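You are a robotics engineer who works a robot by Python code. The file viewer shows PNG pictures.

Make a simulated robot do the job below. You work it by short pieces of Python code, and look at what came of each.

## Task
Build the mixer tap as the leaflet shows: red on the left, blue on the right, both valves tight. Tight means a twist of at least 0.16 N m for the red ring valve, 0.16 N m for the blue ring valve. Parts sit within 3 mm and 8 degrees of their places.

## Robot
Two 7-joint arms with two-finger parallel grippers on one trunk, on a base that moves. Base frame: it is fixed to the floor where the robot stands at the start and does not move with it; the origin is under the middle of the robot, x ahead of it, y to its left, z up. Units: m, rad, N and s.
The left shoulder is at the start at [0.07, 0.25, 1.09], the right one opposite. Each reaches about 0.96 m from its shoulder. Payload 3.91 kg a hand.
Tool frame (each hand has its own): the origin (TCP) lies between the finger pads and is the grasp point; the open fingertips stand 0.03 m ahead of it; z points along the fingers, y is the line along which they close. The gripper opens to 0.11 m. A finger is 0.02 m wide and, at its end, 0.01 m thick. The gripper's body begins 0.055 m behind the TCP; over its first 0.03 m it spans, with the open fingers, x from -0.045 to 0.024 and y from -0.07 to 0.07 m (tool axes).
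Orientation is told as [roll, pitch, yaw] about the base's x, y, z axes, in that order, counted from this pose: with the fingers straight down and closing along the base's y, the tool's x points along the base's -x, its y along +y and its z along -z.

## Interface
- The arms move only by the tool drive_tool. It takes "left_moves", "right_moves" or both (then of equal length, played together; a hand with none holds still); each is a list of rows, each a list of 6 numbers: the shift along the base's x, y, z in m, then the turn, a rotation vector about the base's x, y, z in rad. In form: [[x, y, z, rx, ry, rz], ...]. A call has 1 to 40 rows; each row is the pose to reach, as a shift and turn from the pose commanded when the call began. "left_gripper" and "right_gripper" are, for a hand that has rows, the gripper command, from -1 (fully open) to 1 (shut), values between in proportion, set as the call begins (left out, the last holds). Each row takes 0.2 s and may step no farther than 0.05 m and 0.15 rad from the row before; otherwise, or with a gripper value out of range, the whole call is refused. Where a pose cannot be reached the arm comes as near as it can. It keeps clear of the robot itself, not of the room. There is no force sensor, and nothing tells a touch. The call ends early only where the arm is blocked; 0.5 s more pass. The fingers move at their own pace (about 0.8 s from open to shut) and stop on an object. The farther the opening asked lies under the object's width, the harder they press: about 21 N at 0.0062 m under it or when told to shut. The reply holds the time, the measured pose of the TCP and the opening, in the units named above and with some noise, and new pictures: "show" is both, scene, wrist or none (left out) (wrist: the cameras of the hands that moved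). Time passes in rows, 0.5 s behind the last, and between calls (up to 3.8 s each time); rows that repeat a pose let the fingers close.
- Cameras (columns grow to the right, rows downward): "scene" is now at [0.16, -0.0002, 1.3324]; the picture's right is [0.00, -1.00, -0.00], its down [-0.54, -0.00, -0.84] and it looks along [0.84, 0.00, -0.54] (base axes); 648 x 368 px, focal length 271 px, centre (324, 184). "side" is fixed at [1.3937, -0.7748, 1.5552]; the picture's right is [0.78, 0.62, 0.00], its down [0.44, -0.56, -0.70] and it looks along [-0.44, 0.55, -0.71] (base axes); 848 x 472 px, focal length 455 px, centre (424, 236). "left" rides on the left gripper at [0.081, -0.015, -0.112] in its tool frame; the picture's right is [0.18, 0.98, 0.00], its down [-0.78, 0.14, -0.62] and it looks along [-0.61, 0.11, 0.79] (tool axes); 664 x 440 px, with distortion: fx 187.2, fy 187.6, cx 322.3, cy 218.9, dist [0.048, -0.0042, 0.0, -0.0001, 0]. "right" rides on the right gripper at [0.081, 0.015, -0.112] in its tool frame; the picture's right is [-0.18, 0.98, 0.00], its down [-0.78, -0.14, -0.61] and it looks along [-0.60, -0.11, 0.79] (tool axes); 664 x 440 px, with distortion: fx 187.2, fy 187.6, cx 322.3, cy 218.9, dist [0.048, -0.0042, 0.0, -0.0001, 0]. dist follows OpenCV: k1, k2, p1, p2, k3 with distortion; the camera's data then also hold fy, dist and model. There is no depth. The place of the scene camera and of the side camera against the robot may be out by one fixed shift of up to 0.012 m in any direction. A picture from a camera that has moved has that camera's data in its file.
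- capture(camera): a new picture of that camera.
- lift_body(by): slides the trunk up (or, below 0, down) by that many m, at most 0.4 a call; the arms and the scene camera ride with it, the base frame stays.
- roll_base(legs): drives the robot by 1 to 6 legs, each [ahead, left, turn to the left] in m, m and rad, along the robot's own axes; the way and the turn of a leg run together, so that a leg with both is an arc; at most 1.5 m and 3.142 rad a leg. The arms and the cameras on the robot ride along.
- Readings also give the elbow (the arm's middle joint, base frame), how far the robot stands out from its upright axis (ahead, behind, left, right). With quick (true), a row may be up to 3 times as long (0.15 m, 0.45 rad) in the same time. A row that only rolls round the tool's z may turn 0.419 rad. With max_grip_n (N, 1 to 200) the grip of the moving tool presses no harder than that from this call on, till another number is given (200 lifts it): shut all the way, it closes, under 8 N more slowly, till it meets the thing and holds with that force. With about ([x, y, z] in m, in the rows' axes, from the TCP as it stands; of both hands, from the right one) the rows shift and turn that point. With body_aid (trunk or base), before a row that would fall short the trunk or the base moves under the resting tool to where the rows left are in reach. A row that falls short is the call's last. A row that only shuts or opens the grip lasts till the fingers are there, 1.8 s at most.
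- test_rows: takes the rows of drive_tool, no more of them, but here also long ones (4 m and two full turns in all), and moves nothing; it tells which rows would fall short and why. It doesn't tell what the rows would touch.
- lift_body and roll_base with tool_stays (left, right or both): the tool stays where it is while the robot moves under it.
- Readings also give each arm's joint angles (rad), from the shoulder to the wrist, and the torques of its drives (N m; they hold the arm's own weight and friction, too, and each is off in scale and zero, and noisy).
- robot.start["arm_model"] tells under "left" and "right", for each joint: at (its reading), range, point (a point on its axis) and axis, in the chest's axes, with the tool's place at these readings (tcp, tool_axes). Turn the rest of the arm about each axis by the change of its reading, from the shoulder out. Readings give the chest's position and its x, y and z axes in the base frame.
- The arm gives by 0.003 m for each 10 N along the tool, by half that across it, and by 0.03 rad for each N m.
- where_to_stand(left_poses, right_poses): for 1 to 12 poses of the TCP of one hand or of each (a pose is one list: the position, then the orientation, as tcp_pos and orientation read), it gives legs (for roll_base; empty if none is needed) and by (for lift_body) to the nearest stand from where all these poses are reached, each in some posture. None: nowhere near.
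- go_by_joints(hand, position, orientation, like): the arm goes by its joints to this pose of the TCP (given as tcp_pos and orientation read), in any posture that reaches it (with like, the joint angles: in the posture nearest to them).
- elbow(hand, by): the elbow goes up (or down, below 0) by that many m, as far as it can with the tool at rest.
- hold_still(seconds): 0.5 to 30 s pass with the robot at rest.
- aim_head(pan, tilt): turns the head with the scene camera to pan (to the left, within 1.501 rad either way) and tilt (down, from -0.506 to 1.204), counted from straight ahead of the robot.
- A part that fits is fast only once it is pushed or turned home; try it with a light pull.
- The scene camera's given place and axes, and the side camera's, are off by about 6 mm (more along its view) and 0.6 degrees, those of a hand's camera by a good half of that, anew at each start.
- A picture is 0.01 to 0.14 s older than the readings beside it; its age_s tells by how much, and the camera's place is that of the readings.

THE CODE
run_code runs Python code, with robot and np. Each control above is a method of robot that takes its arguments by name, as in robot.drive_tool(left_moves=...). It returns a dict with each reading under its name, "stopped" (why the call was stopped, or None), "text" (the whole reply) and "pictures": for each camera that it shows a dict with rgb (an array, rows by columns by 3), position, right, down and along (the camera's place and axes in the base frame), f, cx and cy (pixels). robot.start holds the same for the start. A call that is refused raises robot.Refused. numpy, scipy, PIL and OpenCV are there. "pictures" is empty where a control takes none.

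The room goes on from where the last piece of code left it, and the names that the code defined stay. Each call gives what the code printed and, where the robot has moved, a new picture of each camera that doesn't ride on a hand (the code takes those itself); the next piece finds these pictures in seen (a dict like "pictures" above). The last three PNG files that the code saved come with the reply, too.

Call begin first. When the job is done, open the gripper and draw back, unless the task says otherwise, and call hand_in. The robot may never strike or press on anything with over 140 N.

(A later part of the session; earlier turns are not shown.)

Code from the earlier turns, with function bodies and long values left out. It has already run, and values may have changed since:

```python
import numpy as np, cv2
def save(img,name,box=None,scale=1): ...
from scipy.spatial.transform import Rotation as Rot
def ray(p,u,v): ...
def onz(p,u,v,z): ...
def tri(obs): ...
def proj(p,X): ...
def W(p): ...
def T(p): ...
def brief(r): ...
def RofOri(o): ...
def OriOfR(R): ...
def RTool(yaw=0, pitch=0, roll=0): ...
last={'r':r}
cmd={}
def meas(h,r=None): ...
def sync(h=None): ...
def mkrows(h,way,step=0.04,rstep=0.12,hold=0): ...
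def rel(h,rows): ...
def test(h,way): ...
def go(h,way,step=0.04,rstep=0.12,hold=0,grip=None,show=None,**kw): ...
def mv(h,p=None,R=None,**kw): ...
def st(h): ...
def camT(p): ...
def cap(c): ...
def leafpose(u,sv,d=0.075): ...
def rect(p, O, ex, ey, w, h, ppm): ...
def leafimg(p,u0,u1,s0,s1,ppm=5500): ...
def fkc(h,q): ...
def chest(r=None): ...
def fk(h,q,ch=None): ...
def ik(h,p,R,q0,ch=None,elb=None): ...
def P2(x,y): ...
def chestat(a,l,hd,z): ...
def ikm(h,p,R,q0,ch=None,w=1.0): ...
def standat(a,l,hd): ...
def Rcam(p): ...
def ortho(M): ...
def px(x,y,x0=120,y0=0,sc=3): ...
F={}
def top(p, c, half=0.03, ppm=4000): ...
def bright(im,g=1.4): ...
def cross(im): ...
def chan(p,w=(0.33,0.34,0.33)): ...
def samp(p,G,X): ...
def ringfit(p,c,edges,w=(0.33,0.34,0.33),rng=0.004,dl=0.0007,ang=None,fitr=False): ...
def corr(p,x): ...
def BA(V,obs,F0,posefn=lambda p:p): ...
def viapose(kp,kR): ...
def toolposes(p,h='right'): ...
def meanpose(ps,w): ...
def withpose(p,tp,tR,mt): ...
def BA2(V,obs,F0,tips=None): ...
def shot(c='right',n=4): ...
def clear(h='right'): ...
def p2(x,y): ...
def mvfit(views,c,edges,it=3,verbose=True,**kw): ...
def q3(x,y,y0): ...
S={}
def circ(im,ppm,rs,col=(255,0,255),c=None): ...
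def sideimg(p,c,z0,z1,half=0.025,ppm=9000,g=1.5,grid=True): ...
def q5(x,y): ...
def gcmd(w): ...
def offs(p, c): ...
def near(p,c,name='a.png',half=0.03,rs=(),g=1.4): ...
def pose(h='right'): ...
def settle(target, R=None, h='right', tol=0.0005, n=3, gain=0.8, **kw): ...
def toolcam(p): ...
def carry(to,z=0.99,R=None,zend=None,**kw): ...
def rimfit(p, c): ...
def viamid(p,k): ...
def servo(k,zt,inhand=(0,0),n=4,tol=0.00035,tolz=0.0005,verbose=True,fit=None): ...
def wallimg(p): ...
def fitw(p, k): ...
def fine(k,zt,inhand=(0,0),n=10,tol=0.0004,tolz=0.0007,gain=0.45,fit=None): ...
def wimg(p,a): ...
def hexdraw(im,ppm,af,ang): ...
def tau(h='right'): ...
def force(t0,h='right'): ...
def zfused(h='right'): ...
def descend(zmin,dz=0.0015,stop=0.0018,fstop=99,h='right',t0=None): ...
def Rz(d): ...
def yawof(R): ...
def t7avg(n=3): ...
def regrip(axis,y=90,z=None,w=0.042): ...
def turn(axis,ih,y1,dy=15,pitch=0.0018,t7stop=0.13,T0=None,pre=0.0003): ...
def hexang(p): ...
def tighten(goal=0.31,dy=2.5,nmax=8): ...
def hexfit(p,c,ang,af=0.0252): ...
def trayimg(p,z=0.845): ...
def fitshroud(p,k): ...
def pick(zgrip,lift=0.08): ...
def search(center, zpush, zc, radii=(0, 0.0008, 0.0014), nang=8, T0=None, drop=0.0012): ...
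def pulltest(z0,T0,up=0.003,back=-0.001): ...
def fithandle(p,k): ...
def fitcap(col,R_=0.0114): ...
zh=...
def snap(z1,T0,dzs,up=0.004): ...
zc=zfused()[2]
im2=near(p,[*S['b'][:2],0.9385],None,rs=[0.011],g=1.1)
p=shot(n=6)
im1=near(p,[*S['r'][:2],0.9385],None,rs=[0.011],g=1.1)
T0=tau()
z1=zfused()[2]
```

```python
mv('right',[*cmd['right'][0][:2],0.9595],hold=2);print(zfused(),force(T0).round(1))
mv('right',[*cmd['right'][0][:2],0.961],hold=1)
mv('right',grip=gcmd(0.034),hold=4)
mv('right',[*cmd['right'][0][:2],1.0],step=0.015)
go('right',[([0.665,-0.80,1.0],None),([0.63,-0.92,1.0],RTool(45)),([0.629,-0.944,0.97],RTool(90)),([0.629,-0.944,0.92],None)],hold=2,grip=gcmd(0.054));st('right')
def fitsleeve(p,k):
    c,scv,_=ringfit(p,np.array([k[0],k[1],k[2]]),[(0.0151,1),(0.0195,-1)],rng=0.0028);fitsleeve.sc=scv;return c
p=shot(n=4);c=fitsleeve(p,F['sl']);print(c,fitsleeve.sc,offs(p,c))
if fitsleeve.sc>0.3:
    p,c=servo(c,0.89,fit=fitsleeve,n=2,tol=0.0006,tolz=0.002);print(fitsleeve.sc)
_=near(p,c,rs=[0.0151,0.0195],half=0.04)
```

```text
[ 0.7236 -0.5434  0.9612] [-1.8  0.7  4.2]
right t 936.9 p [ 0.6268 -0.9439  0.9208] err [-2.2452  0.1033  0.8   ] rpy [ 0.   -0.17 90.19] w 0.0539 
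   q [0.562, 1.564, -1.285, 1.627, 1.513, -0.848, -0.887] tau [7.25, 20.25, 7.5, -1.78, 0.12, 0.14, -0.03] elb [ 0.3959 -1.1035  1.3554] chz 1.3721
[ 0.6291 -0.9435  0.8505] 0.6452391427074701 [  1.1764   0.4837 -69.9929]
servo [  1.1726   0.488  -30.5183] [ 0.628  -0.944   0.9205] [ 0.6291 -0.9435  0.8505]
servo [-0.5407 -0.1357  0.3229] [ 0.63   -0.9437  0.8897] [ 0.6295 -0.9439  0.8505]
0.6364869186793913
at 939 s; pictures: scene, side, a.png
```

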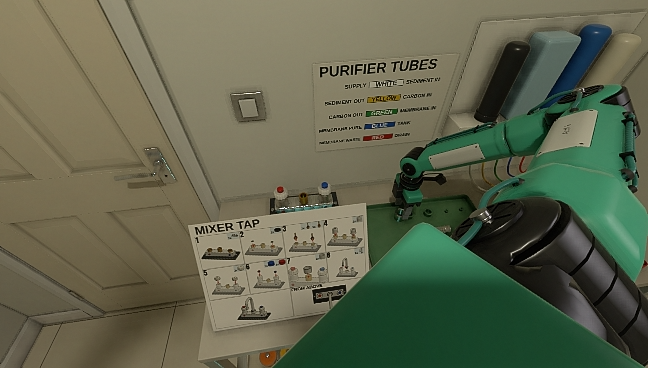

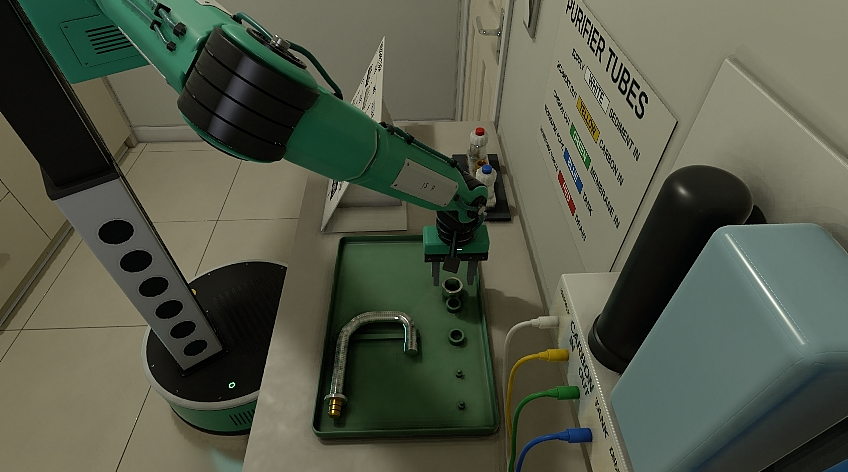

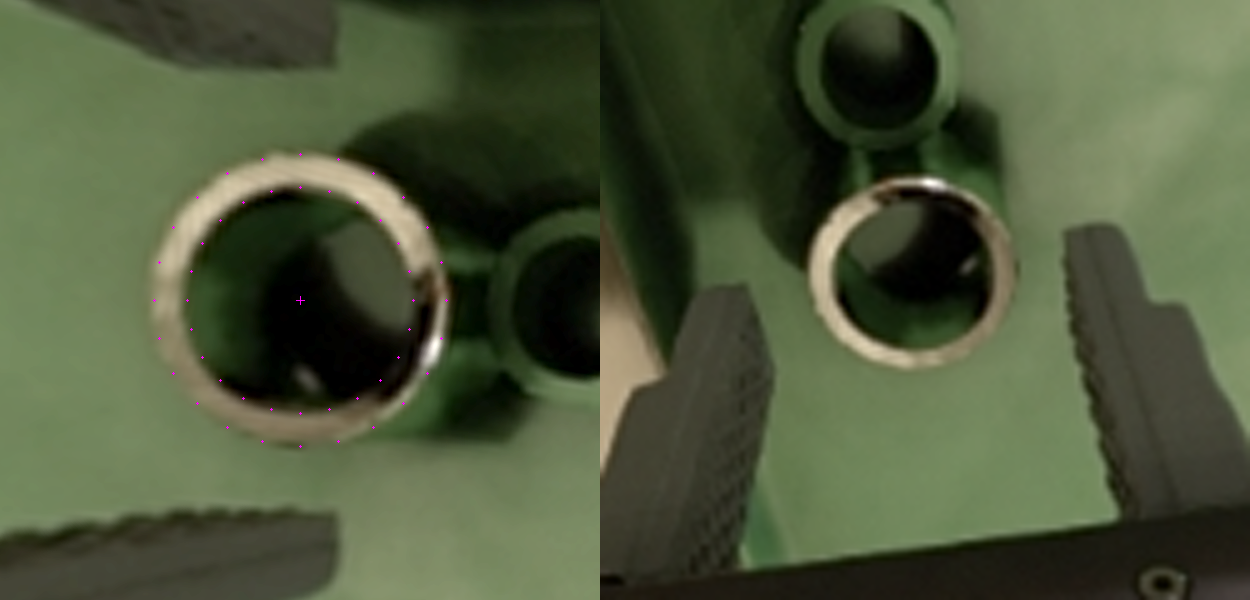

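```python
mv('right',cmd['right'][0]+[-0.0003,0,0.863-p['P'][2]],step=0.007,hold=2)
p=shot(n=4);c=fitsleeve(p,c);print(fitsleeve.sc,offs(p,c))
if fitsleeve.sc>0.25 and np.abs(offs(p,c)[:2]).max()<2:
    pg,p=pick(0.863,0.09);zh=0.8505-pg['P'][2];tc=toolcam(p);print(zh)
    ci,scv,rr=ringfit(tc,[0,0,zh],[(0.0151,1),(0.0195,-1)],rng=0.002,fitr=True);print('in hand',ci*1000,scv,rr)
    im1=near(tc,[0,0,zh],None,rs=[0.0151,0.0195])
    go('right',[([0.63,-0.92,1.01],RTool(45)),([0.665,-0.80,1.01],RTool(0))])
    carry(S['m'],z=1.01,R=RTool(0),zend=1.0);st('right')
    p=shot(n=6);c,scv,rr=ringfit(p,S['m'],[(0.0108,1)],w=(1,0,0),rng=0.002);print(c,scv,offs(p,c))
    save(np.vstack([im1,near(p,c,None,rs=[0.0108,0.015])]),'a.png')
```

```text
0.6097248277363236 [ -0.6814  -1.2253 -12.0863]
right t 944.2 p [ 0.6283 -0.9436  0.8622] err [-1.4021 -0.0485 -0.6046] rpy [ 0.34 -0.06 90.19] w 0.038 
   q [0.513, 1.456, -1.304, 1.508, 1.494, -0.78, -0.901] tau [7.38, 21.19, 6.48, -1.15, -0.01, 0.17, 0.05] elb [ 0.4132 -1.0925  1.3183] chz 1.3722
w 0.038
-0.011970126802631098
in hand [  0.3789  -0.001  -11.9701] 0.2318162886602973 [np.float64(0.014269756836551878), np.float64(0.021125162506524745)]
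right t 952.1 p [ 0.7235 -0.6174  0.9999] err [ 0.8225 -0.2405 -0.1   ] rpy [-0.06  0.06  0.29] w 0.038 
   q [0.995, 0.939, -1.159, 1.408, 1.255, -1.45, 1.021] tau [20.79, 8.44, 9.24, 0.87, 0.13, 0.26, -0.03] elb [ 0.5082 -0.9205  1.2446] chz 1.3724
[ 0.7239 -0.618   0.8937] 0.23586223254430205 [   0.6232   -0.5124 -106.176 ]
at 952 s; pictures: scene, side, a.png
```

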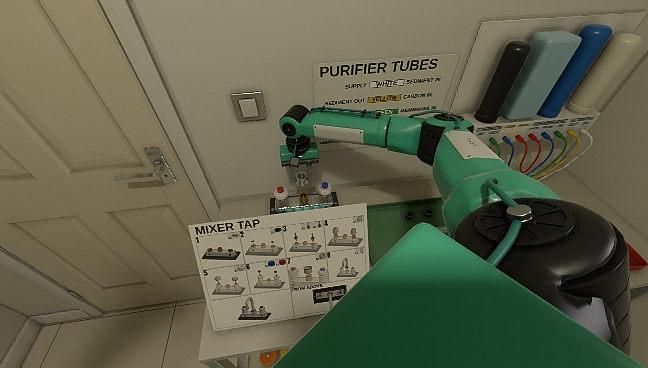

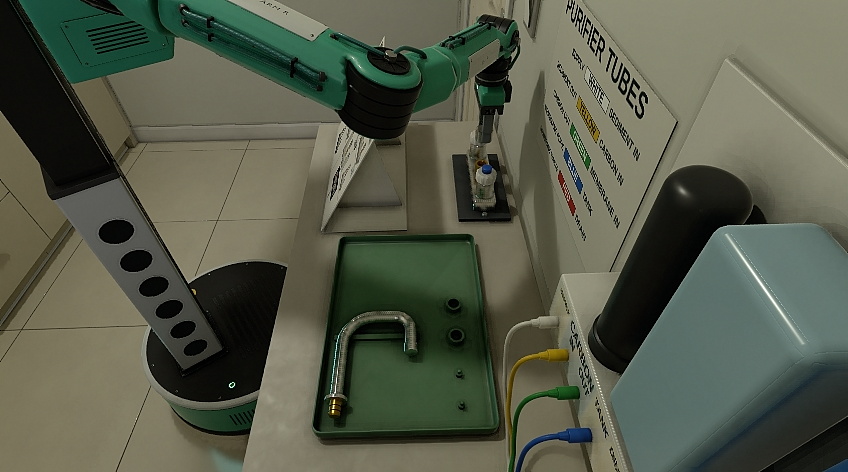

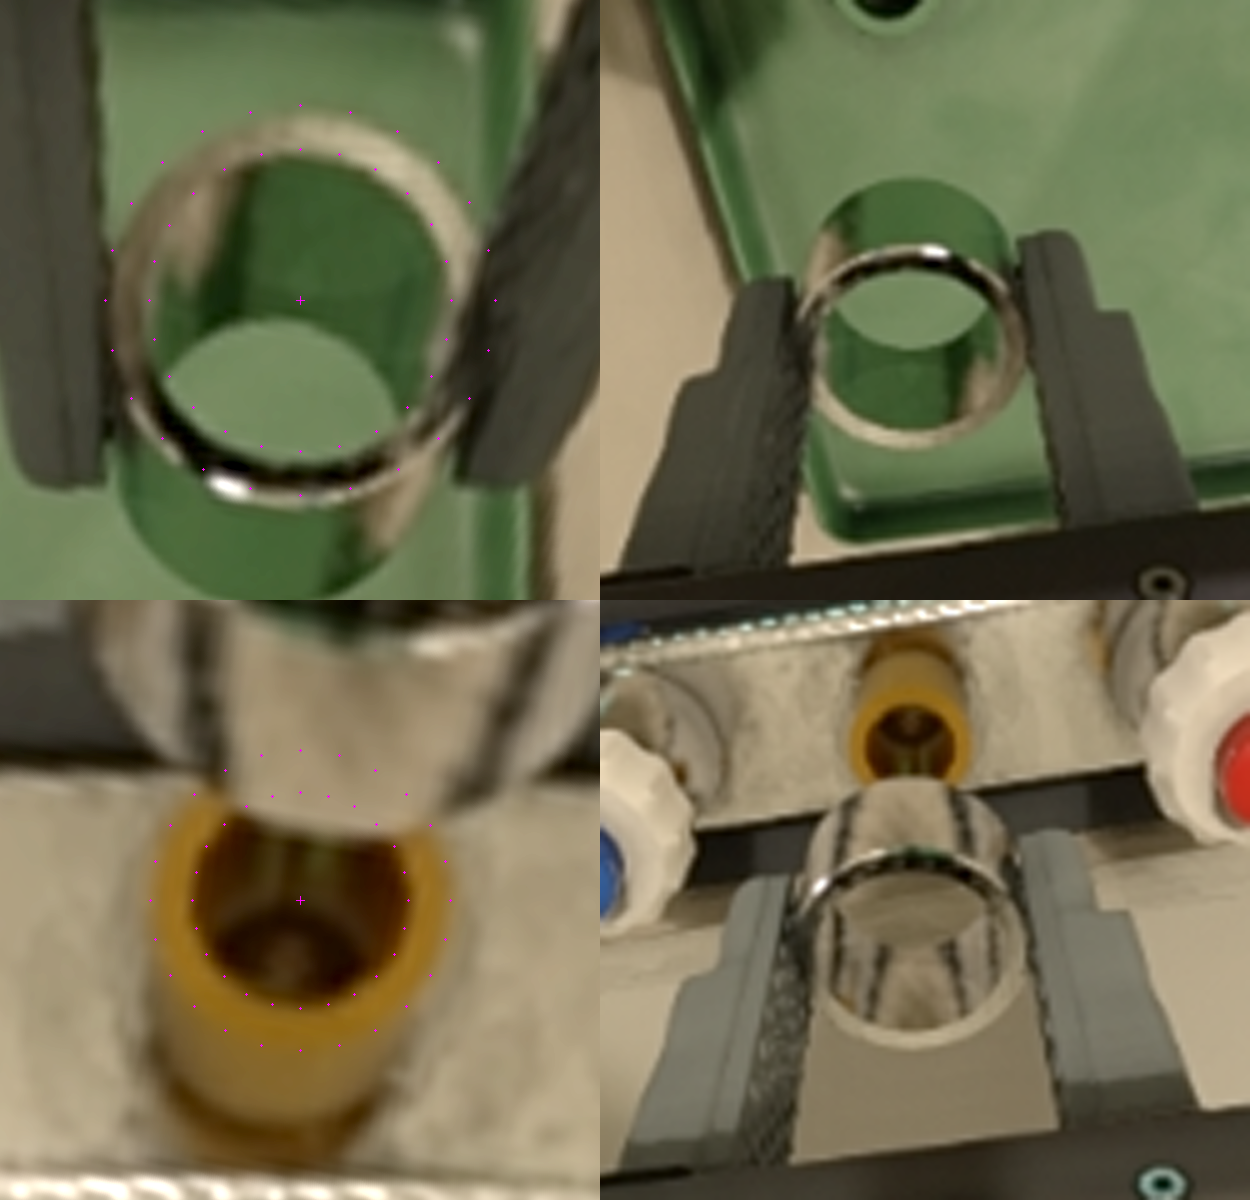

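```python
ih=np.array([-0.0009,0.00015]);tg=S['m'][:2]-ih
mv('right',[*tg,0.94],step=0.015,hold=2)
mv('right',[*tg,0.9355],step=0.003,hold=2);print(zfused())
p=shot(n=6);im1=near(p,S['m'],None,rs=[0.0108,0.015])
T0=tau()
ok=descend(0.927,dz=0.0015,stop=0.0018,fstop=3,t0=T0)
if not ok:
    zc=zfused()[2];print('contact',zc)
    ok=search(tg,zc-0.0024,zc,radii=(0.0007,),T0=T0)
if ok: descend(0.898,dz=0.0025,stop=0.004,fstop=7,t0=T0)
p=shot(n=6);save(np.vstack([im1,near(p,S['m'],None,rs=[0.0108,0.015])]),'a.png')
```

```text
[ 0.7242 -0.6166  0.9357]
z 0.9340 P [ 0.724  -0.618   0.9345] err [ 0.4 -0.7  0.5] F [-0.6 -0.2  0.7] t7 -0.04
z 0.9325 P [ 0.7232 -0.6176  0.9319] err [-0.4 -0.3 -0.6] F [-0.7 -0.5  0.7] t7 -0.01
z 0.9310 P [ 0.7242 -0.6173  0.9306] err [ 0.7  0.  -0.4] F [-0.3 -0.4  0.3] t7 0.01
z 0.9295 P [ 0.7237 -0.6181  0.9285] err [ 0.1 -0.8 -1. ] F [-0.4 -0.5  0.6] t7 0.0
z 0.9280 P [ 0.724  -0.6173  0.9286] err [0.5 0.  0.6] F [-0.8 -0.3  1. ] t7 0.04
z 0.9270 P [ 0.724  -0.6173  0.9286] err [ 0.5 -0.   1.6] F [-0.2  0.1  0.3] t7 -0.01
z 0.9245 P [ 0.7236 -0.617   0.9242] err [ 0.   0.3 -0.3] F [-0.3 -0.1  0.7] t7 0.04
z 0.9220 P [ 0.7244 -0.6179  0.9219] err [ 0.8 -0.6 -0.1] F [-0.1 -0.5  0.5] t7 -0.03
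z 0.9195 P [ 0.7233 -0.6166  0.9194] err [-0.2  0.7 -0.1] F [-0.6 -0.4  1.2] t7 0.03
z 0.9170 P [ 0.7232 -0.6177  0.9164] err [-0.4 -0.4 -0.6] F [-0.4 -0.6  1.1] t7 0.0
z 0.9145 P [ 0.7236 -0.617   0.9144] err [ 0.   0.2 -0.1] F [-0.7 -0.4  1.1] t7 0.03
z 0.9120 P [ 0.7232 -0.6174  0.9116] err [-0.3 -0.1 -0.4] F [-0.8 -0.2  1.1] t7 -0.02
z 0.9095 P [ 0.7239 -0.6171  0.9101] err [0.3 0.2 0.6] F [-0.7 -0.3  1. ] t7 0.06
z 0.9070 P [ 0.7235 -0.6174  0.9065] err [-0.1 -0.1 -0.5] F [-0.7 -0.2  0.9] t7 0.03
z 0.9045 P [ 0.7243 -0.6176  0.9045] err [ 0.8 -0.4 -0. ] F [-0.5 -0.1  1.3] t7 0.04
z 0.9020 P [ 0.7244 -0.6175  0.9045] err [ 0.9 -0.2  2.5] F [0.3 0.6 4.9] t7 -0.04
z 0.8995 P [ 0.7245 -0.6174  0.9045] err [ 0.9 -0.1  5. ] F [-0.7 -0.7 10.9] t7 0.01
at 965 s; pictures: scene, side, a.png
```

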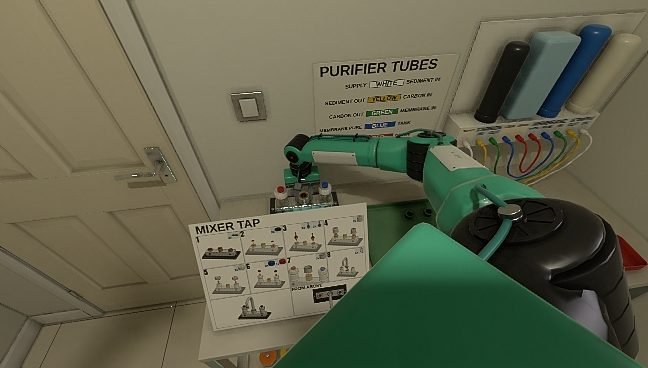

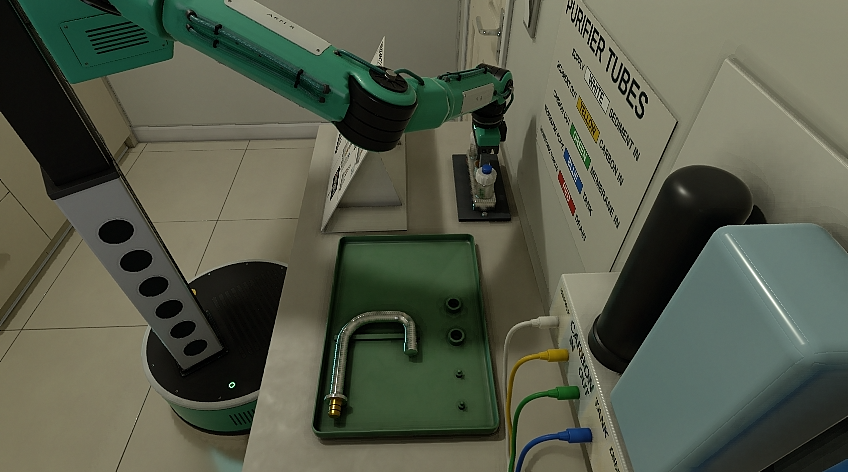

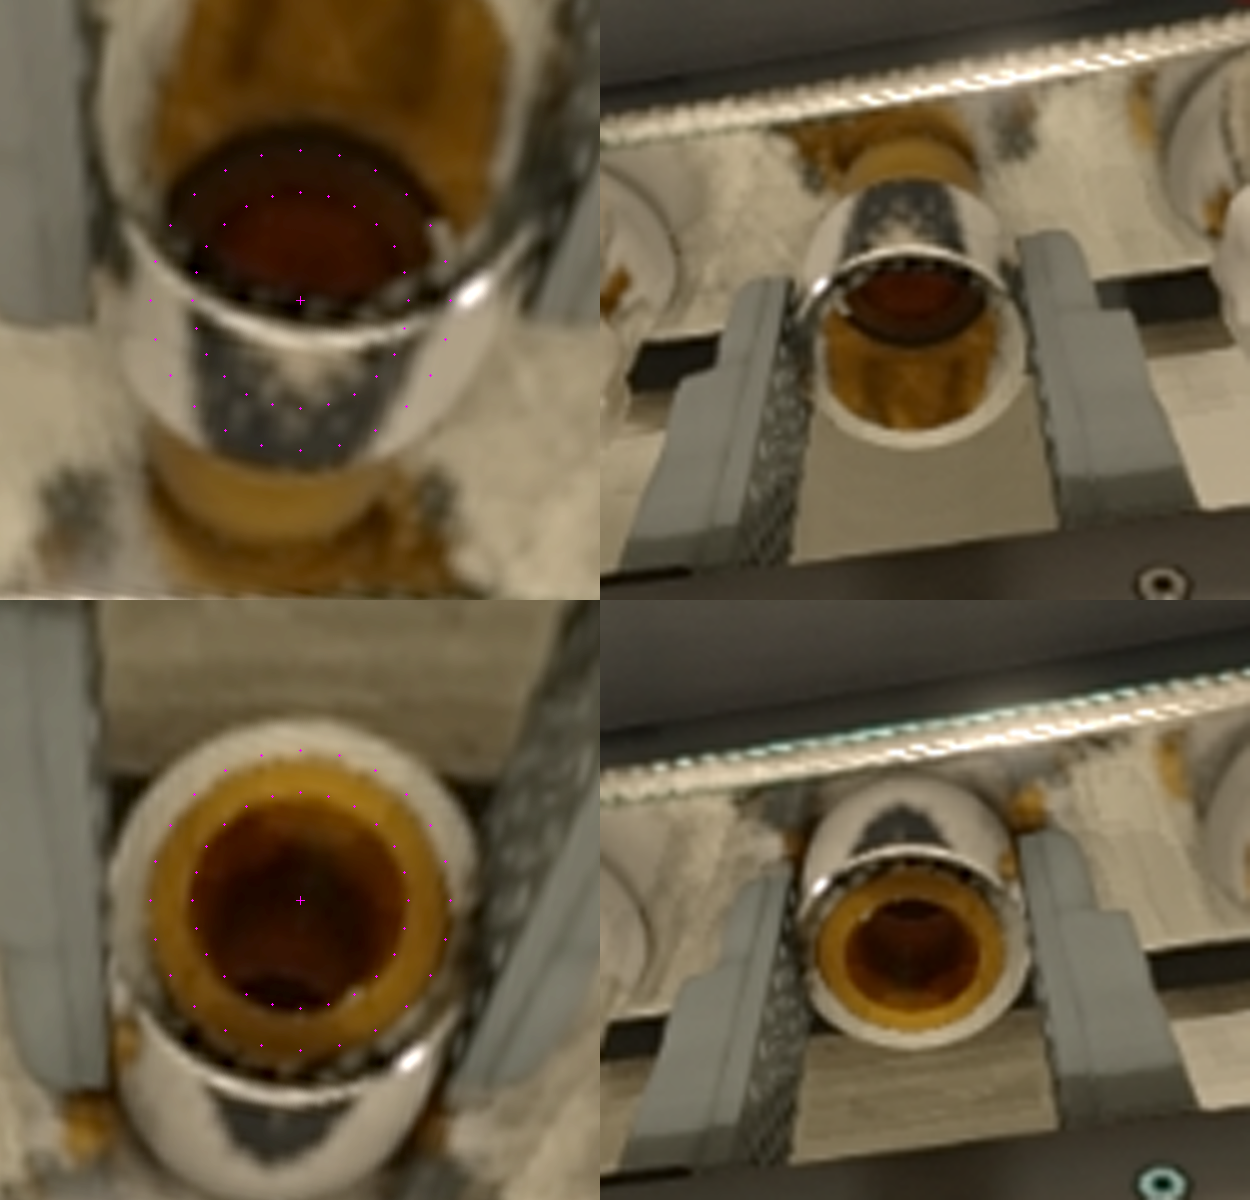

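```python
mv('right',[*cmd['right'][0][:2],0.9043],hold=1)
mv('right',grip=gcmd(0.048),hold=4)
mv('right',[*cmd['right'][0][:2],1.0],step=0.015,hold=1)
Mv=[shot(n=6)]
go('right',[([0.665,-0.80,1.0],None),([0.58,-1.0,1.0],None)],grip=-1)
SP=[]
for pos,R in [([0.53,-1.10,0.99],RTool(0)),([0.47,-1.15,0.93],RTool(0)),([0.47,-1.04,0.93],RTool(0)),([0.44,-1.20,0.93],RTool(-90)),([0.46,-1.10,0.95],RTool(-90))]:
    mv('right',pos,R,hold=2,rstep=0.14);SP.append(shot(n=6));st('right')
def spimg(p,z=0.845): 
    im=np.ascontiguousarray(bright(rect(p,[0.58,-0.98,z],[0,-1,0],[-1,0,0],0.24,0.2,3200),1.3))
    for a in np.arange(0.40,0.58,0.02):
        for l in np.arange(-1.2,-0.98,0.02): cv2.circle(im,(int(round((-0.98-l)*3200)),int(round((0.58-a)*3200))),1,(255,0,255),-1)
    return im
save(np.vstack([np.hstack([spimg(SP[0]),spimg(SP[1])]),np.hstack([spimg(SP[3]),spimg(SP[4])])]),'a.png')
```

```text
right t 972.9 p [ 0.529  -1.0998  0.9894] err [-0.9898  0.2392 -0.6   ] rpy [-0.17  0.17  0.29] w 0.1095 
   q [0.623, 1.953, -1.593, 1.765, 1.826, -0.625, 0.278] tau [-1.0, 20.2, 5.62, -2.94, -0.04, 0.05, 0.04] elb [ 0.3096 -1.1397  1.4769] chz 1.3729
right t 974.1 p [ 0.4701 -1.1492  0.9302] err [0.1249 0.8485 0.2   ] rpy [-0.17  0.17  0.29] w 0.1095 
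   q [0.646, 1.904, -1.862, 1.696, 1.953, -0.396, 0.087] tau [-2.78, 21.04, 3.52, -3.25, -0.03, 0.07, 0.04] elb [ 0.3133 -1.1441  1.4575] chz 1.3729
right t 975.1 p [ 0.467  -1.0397  0.9303] err [-3.0298  0.3278  0.3   ] rpy [-0.17  0.23  0.24] w 0.1095 
   q [0.531, 1.862, -1.658, 1.932, 1.396, -0.456, 0.766] tau [0.43, 20.74, 3.77, -1.59, 0.05, 0.22, 0.0] elb [ 0.3357 -1.1335  1.4533] chz 1.3736
right t 978.1 p [ 0.4387 -1.1999  0.9294] err [-1.2729  0.0745 -0.6   ] rpy [ -0.17  -0.11 -89.83] w 0.1095 
   q [0.656, 1.923, -1.988, 1.625, 2.281, -0.347, 1.286] tau [-4.48, 20.77, 2.43, -3.74, -0.04, 0.26, -0.03] elb [ 0.3049 -1.1456  1.4641] chz 1.3736
right t 979.3 p [ 0.4594 -1.1015  0.9487] err [-0.5782 -1.4782 -1.3   ] rpy [ -0.17  -0.11 -89.72] w 0.1095 
   q [0.26, 1.943, -1.553, 1.866, 1.838, -0.288, 1.897] tau [0.2, 23.06, 2.04, -2.99, 0.1, 0.1, -0.03] elb [ 0.3453 -1.1184  1.4939] chz 1.3707
at 979 s; pictures: scene, side, a.png
```

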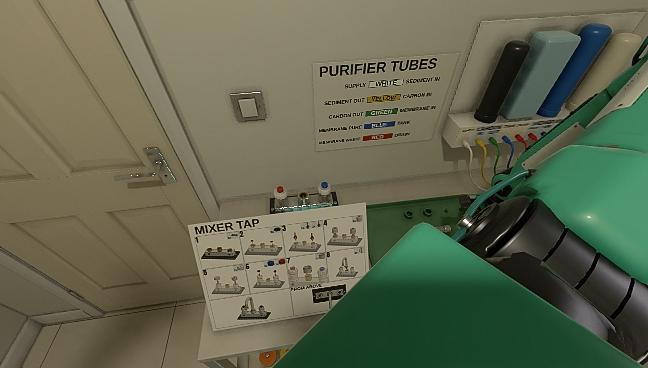

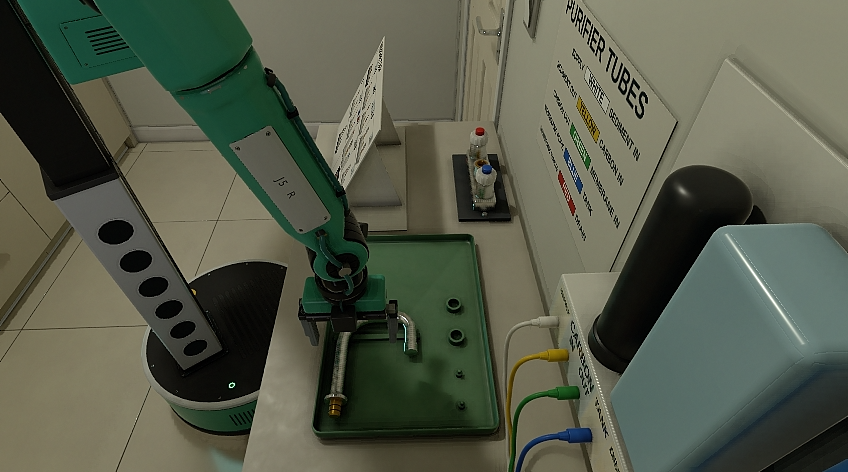

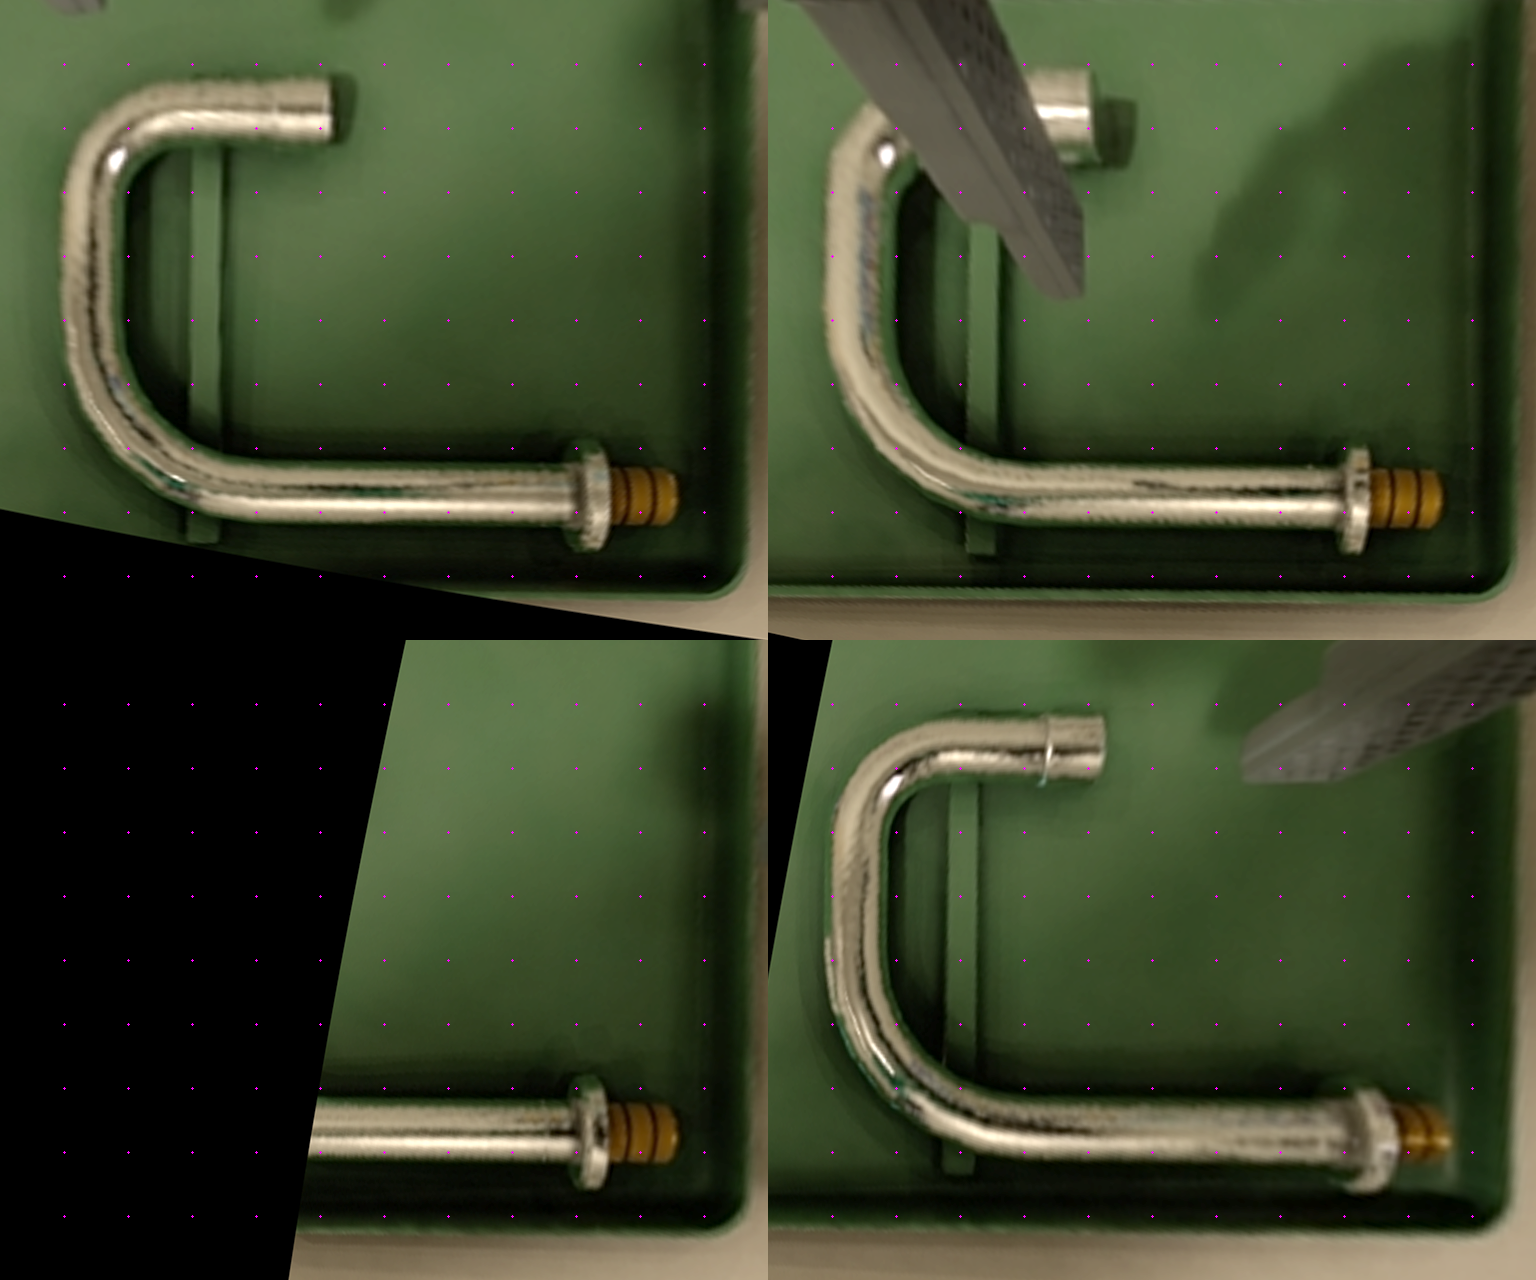

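```python
Rx=lambda d:Rot.from_euler('x',np.radians(d)).as_matrix()
Rpick=Rx(-45)@RTool(90);Rfin=Rx(-45)@RTool(-90)
print(Rpick,Rfin)
Gp=np.array([0.4265,-1.085,0.841]);Ppick=Gp-0.02*Rpick[:,2]
Gf=np.array([0.7227,-0.6171,0.8717+0.106]);Pfin=Gf-0.02*Rfin[:,2]
def edgeclear(pts):
    arm=np.vstack([np.linspace(pts[1],pts[3],20),np.linspace(pts[3],pts[5],20)]);edge=np.linspace([0.498,-0.3435,1.09],[0.498,-0.76,1.09],40)
    return np.linalg.norm(arm[:,None]-edge[None],axis=2).min()
for q0 in([0.5,1.6,-1.3,1.9,1.0,-1.2,-0.5],):
    q,e,pts=ikm('right',Ppick,Rpick,np.array(q0));print('pick',q.round(2),e,pts[3],pts[5])
for stand in [(-0.045,-0.62,35,1.38),(-0.045,-0.50,35,1.38),(-0.045,-0.40,35,1.40),(-0.045,-0.30,35,1.42),(-0.045,-0.50,35,1.46)]:
    ch=chestat(*stand)
    for dz in(0,0.04):
        q,e,pts=ikm('right',Pfin+[0,0,dz],Rfin,np.array([1.2,0.7,-1.5,1.2,1.3,-1.8,2.0]),ch);print(stand,q.round(2),round(e,4),pts[3],pts[5],round(edgeclear(pts),3))
# plug end and outlet by triangulation, for the height of the spout's plane
def fromsp(p,x,y,z=0.845): return (p,*proj(p,[0.58-y/3200,-0.98-x/3200,z]))
print('ring groove',tri([fromsp(SP[0],657,496),fromsp(SP[1],1420-768,499),fromsp(SP[3],656,1133-640)]))
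def profile(p,l0,l1,z,w=(1,0,-1)):
    ls=np.linspace(l0,l1,12);a=np.arange(0.405,0.447,0.0002);X=np.stack([np.c_[a,np.full_like(a,l),np.full_like(a,z)] for l in ls])
    return a,samp(p,chan(p,w),X).mean(0)
for nm,l0,l1 in[('plug',-1.173,-1.187)]:
  for z in(0.838,0.841,0.844):
    out=[]
    for p in SP:
        a,v=profile(p,l0,l1,z);m=v>(v.max()*0.3+np.median(np.r_[v[:10],v[-10:]])*0.7);out.append((round((a[m].min()+a[m].max())/2*1000,1),round(np.ptp(a[m])*1000,1)))
    print(nm,z,out)
```

```text
[[-0.     -1.      0.    ]
 [-0.7071  0.     -0.7071]
 [ 0.7071 -0.     -0.7071]] [[-0.      1.      0.    ]
 [ 0.7071  0.     -0.7071]
 [-0.7071 -0.     -0.7071]]
pick [ 0.03  1.48 -1.23  1.87  0.68 -1.32 -0.07] 5.892634158056952e-07 [ 0.3888 -1.1099  1.3148] [ 0.4265 -0.9365  0.9895]
(-0.045, -0.62, 35, 1.38) [ 1.34  0.54 -1.9   0.96  1.29 -1.79  2.67] 0.0 [ 0.5406 -0.7442  1.2942] [ 0.7227 -0.4686  1.1262] 0.179
(-0.045, -0.62, 35, 1.38) [ 1.44  0.56 -1.98  1.04  1.37 -1.81  2.69] 0.0 [ 0.5474 -0.7517  1.329 ] [ 0.7227 -0.4686  1.1662] 0.209
(-0.045, -0.5, 35, 1.38) [ 1.3   0.82 -1.83  1.21  1.17 -1.78  2.66] 0.0 [ 0.5376 -0.7385  1.3002] [ 0.7227 -0.4686  1.1262] 0.18
(-0.045, -0.5, 35, 1.38) [ 1.41  0.85 -1.91  1.28  1.23 -1.81  2.67] 0.0 [ 0.5413 -0.7463  1.3315] [ 0.7227 -0.4686  1.1662] 0.208
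(-0.045, -0.4, 35, 1.4) [ 1.13  1.01 -1.65  1.28  1.02 -1.73  2.57] 0.0 [ 0.5105 -0.7159  1.3028] [ 0.7227 -0.4686  1.1262] 0.172
(-0.045, -0.4, 35, 1.4) [ 1.25  1.05 -1.74  1.36  1.07 -1.77  2.58] 0.0 [ 0.5129 -0.7258  1.3311] [ 0.7227 -0.4686  1.1662] 0.199
(-0.045, -0.3, 35, 1.42) [ 0.9   1.15 -1.42  1.28  0.89 -1.65  2.45] 0.0 [ 0.4757 -0.6749  1.31  ] [ 0.7227 -0.4686  1.1262] 0.163
(-0.045, -0.3, 35, 1.42) [ 1.02  1.2  -1.5   1.36  0.94 -1.69  2.45] 0.0 [ 0.4763 -0.6864  1.337 ] [ 0.7227 -0.4686  1.1662] 0.191
(-0.045, -0.5, 35, 1.46) [ 1.07  0.73 -1.63  1.03  1.01 -1.72  2.61] 0.0 [ 0.5206 -0.7171  1.3125] [ 0.7227 -0.4686  1.1262] 0.179
(-0.045, -0.5, 35, 1.46) [ 1.19  0.78 -1.74  1.13  1.1  -1.75  2.64] 0.0 [ 0.531  -0.7289  1.3473] [ 0.7227 -0.4686  1.1662] 0.21
ring groove (array([ 0.425 , -1.1856,  0.8423]), [0.0007769607261972406, 0.0011664525367777875, 0.0006682473847360623])
plug 0.838 [(np.float64(424.3), np.float64(17.0)), (np.float64(425.5), np.float64(17.4)), (np.float64(427.6), np.float64(23.6)), (np.float64(424.7), np.float64(18.2)), (np.float64(423.6), np.float64(22.0))]
plug 0.841 [(np.float64(424.4), np.float64(16.8)), (np.float64(425.0), np.float64(17.2)), (np.float64(425.6), np.float64(19.2)), (np.float64(425.1), np.float64(17.8)), (np.float64(424.6), np.float64(19.6))]
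plug 0.844 [(np.float64(424.7), np.float64(16.6)), (np.float64(424.4), np.float64(16.8)), (np.float64(424.7), np.float64(17.8)), (np.float64(425.6), np.float64(17.6)), (np.float64(425.3), np.float64(18.6))]
at 979 s; pictures: none, as the robot has not moved
```

```python
import inspect
p=shot(n=4);save(spimg(p),'a.png')
Rmid=Rx(-45)@RTool(0)
Ppre=Ppick-0.08*Rpick[:,2]
way=[([0.46,-1.05,1.0],RTool(0)),([0.44,-1.03,0.98],RTool(90)),(Ppre,Rpick),(Ppick,Rpick),(Ppick+[0,0,0.05],Rpick),([0.48,-1.03,1.08],Rpick),([0.48,-1.03,1.08],Rmid),([0.48,-1.03,1.08],Rfin),([0.665,-0.80,1.10],Rfin),(Pfin+[0,0,0.1],Rfin),(Pfin,Rfin)]
print(test('right',way))
s=robot.capture(camera='side')
from PIL import Image
Image.fromarray(s['pictures']['side']['rgb']).resize((1696,944),Image.LANCZOS).save('b.png')
```

```text
every row is in reach
at 979 s; pictures: scene, side, a.png, b.png
```

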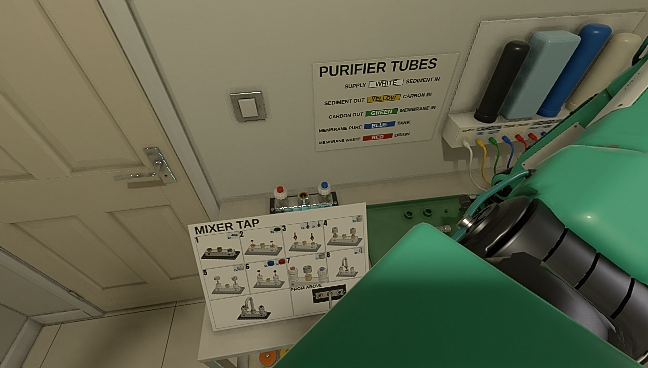

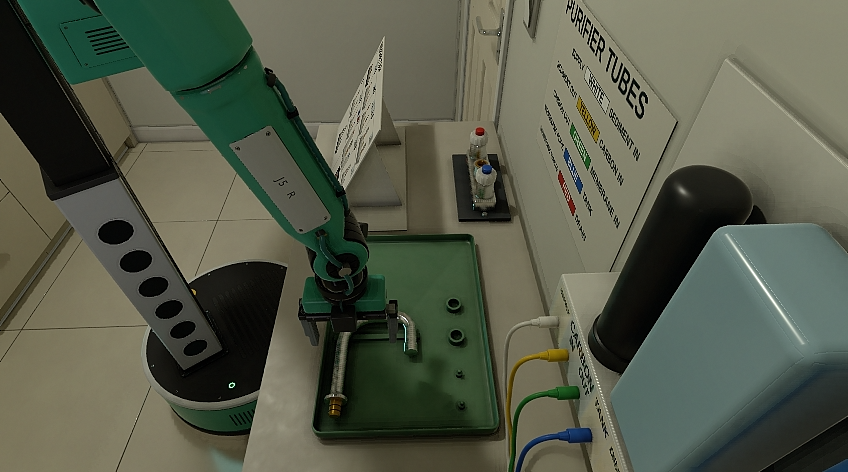

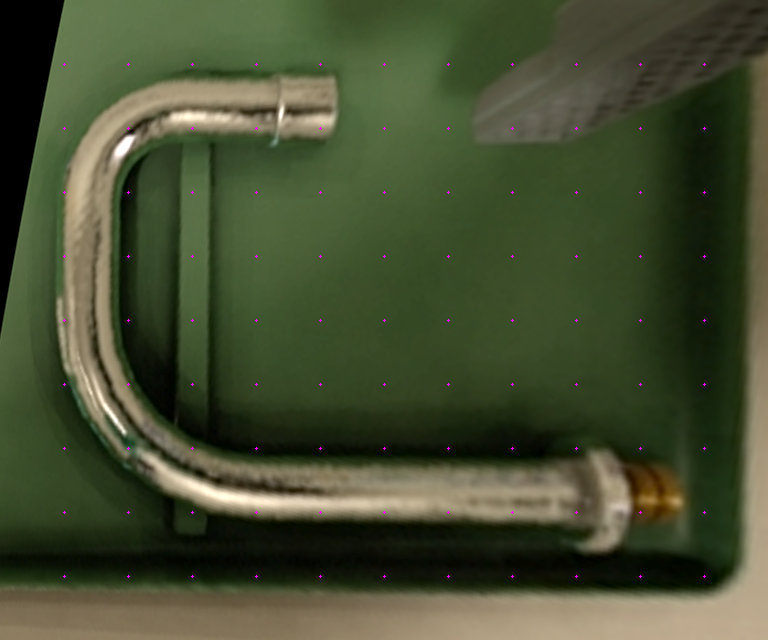

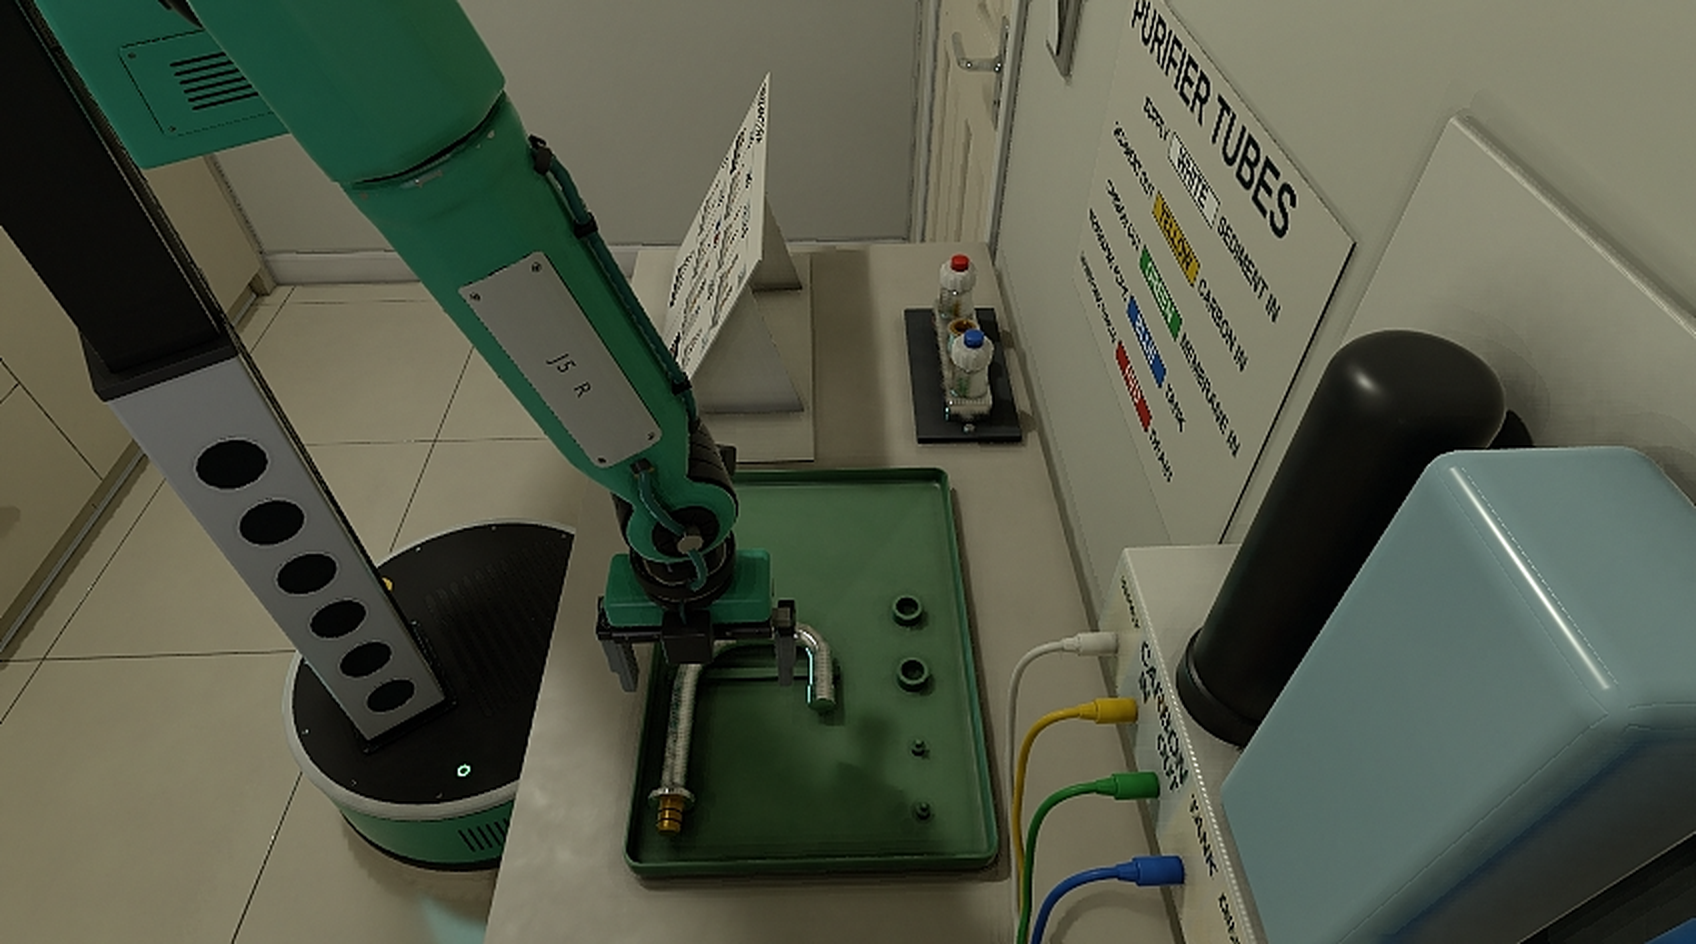

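```python
Ppre=Ppick+np.array([0,0.02,0.07])
go('right',[([0.46,-1.07,0.98],RTool(-45)),([0.46,-1.06,0.99],RTool(0)),([0.44,-1.05,0.98],RTool(90)),(Ppre,Rpick)],hold=2,grip=gcmd(0.032));st('right');print(clear())
p=shot(n=6);SP.append(p);save(spimg(p,0.842),'a.png');save(bright(p['rgb'],1.3),'b.png',None,2)
```

```text
right t 987.1 p [ 0.4259 -1.0516  0.925 ] err [-0.5846 -0.6988 -0.1421] rpy [ 0.4  45.15 90.36] w 0.0318 
   q [0.302, 1.618, -1.442, 2.063, 0.74, -1.393, -0.066] tau [2.85, 20.73, 3.41, 0.68, 0.05, -0.49, -0.02] elb [ 0.3861 -1.1134  1.372 ] chz 1.3714
0.1771231396091894
at 987 s; pictures: scene, side, a.png, b.png
```

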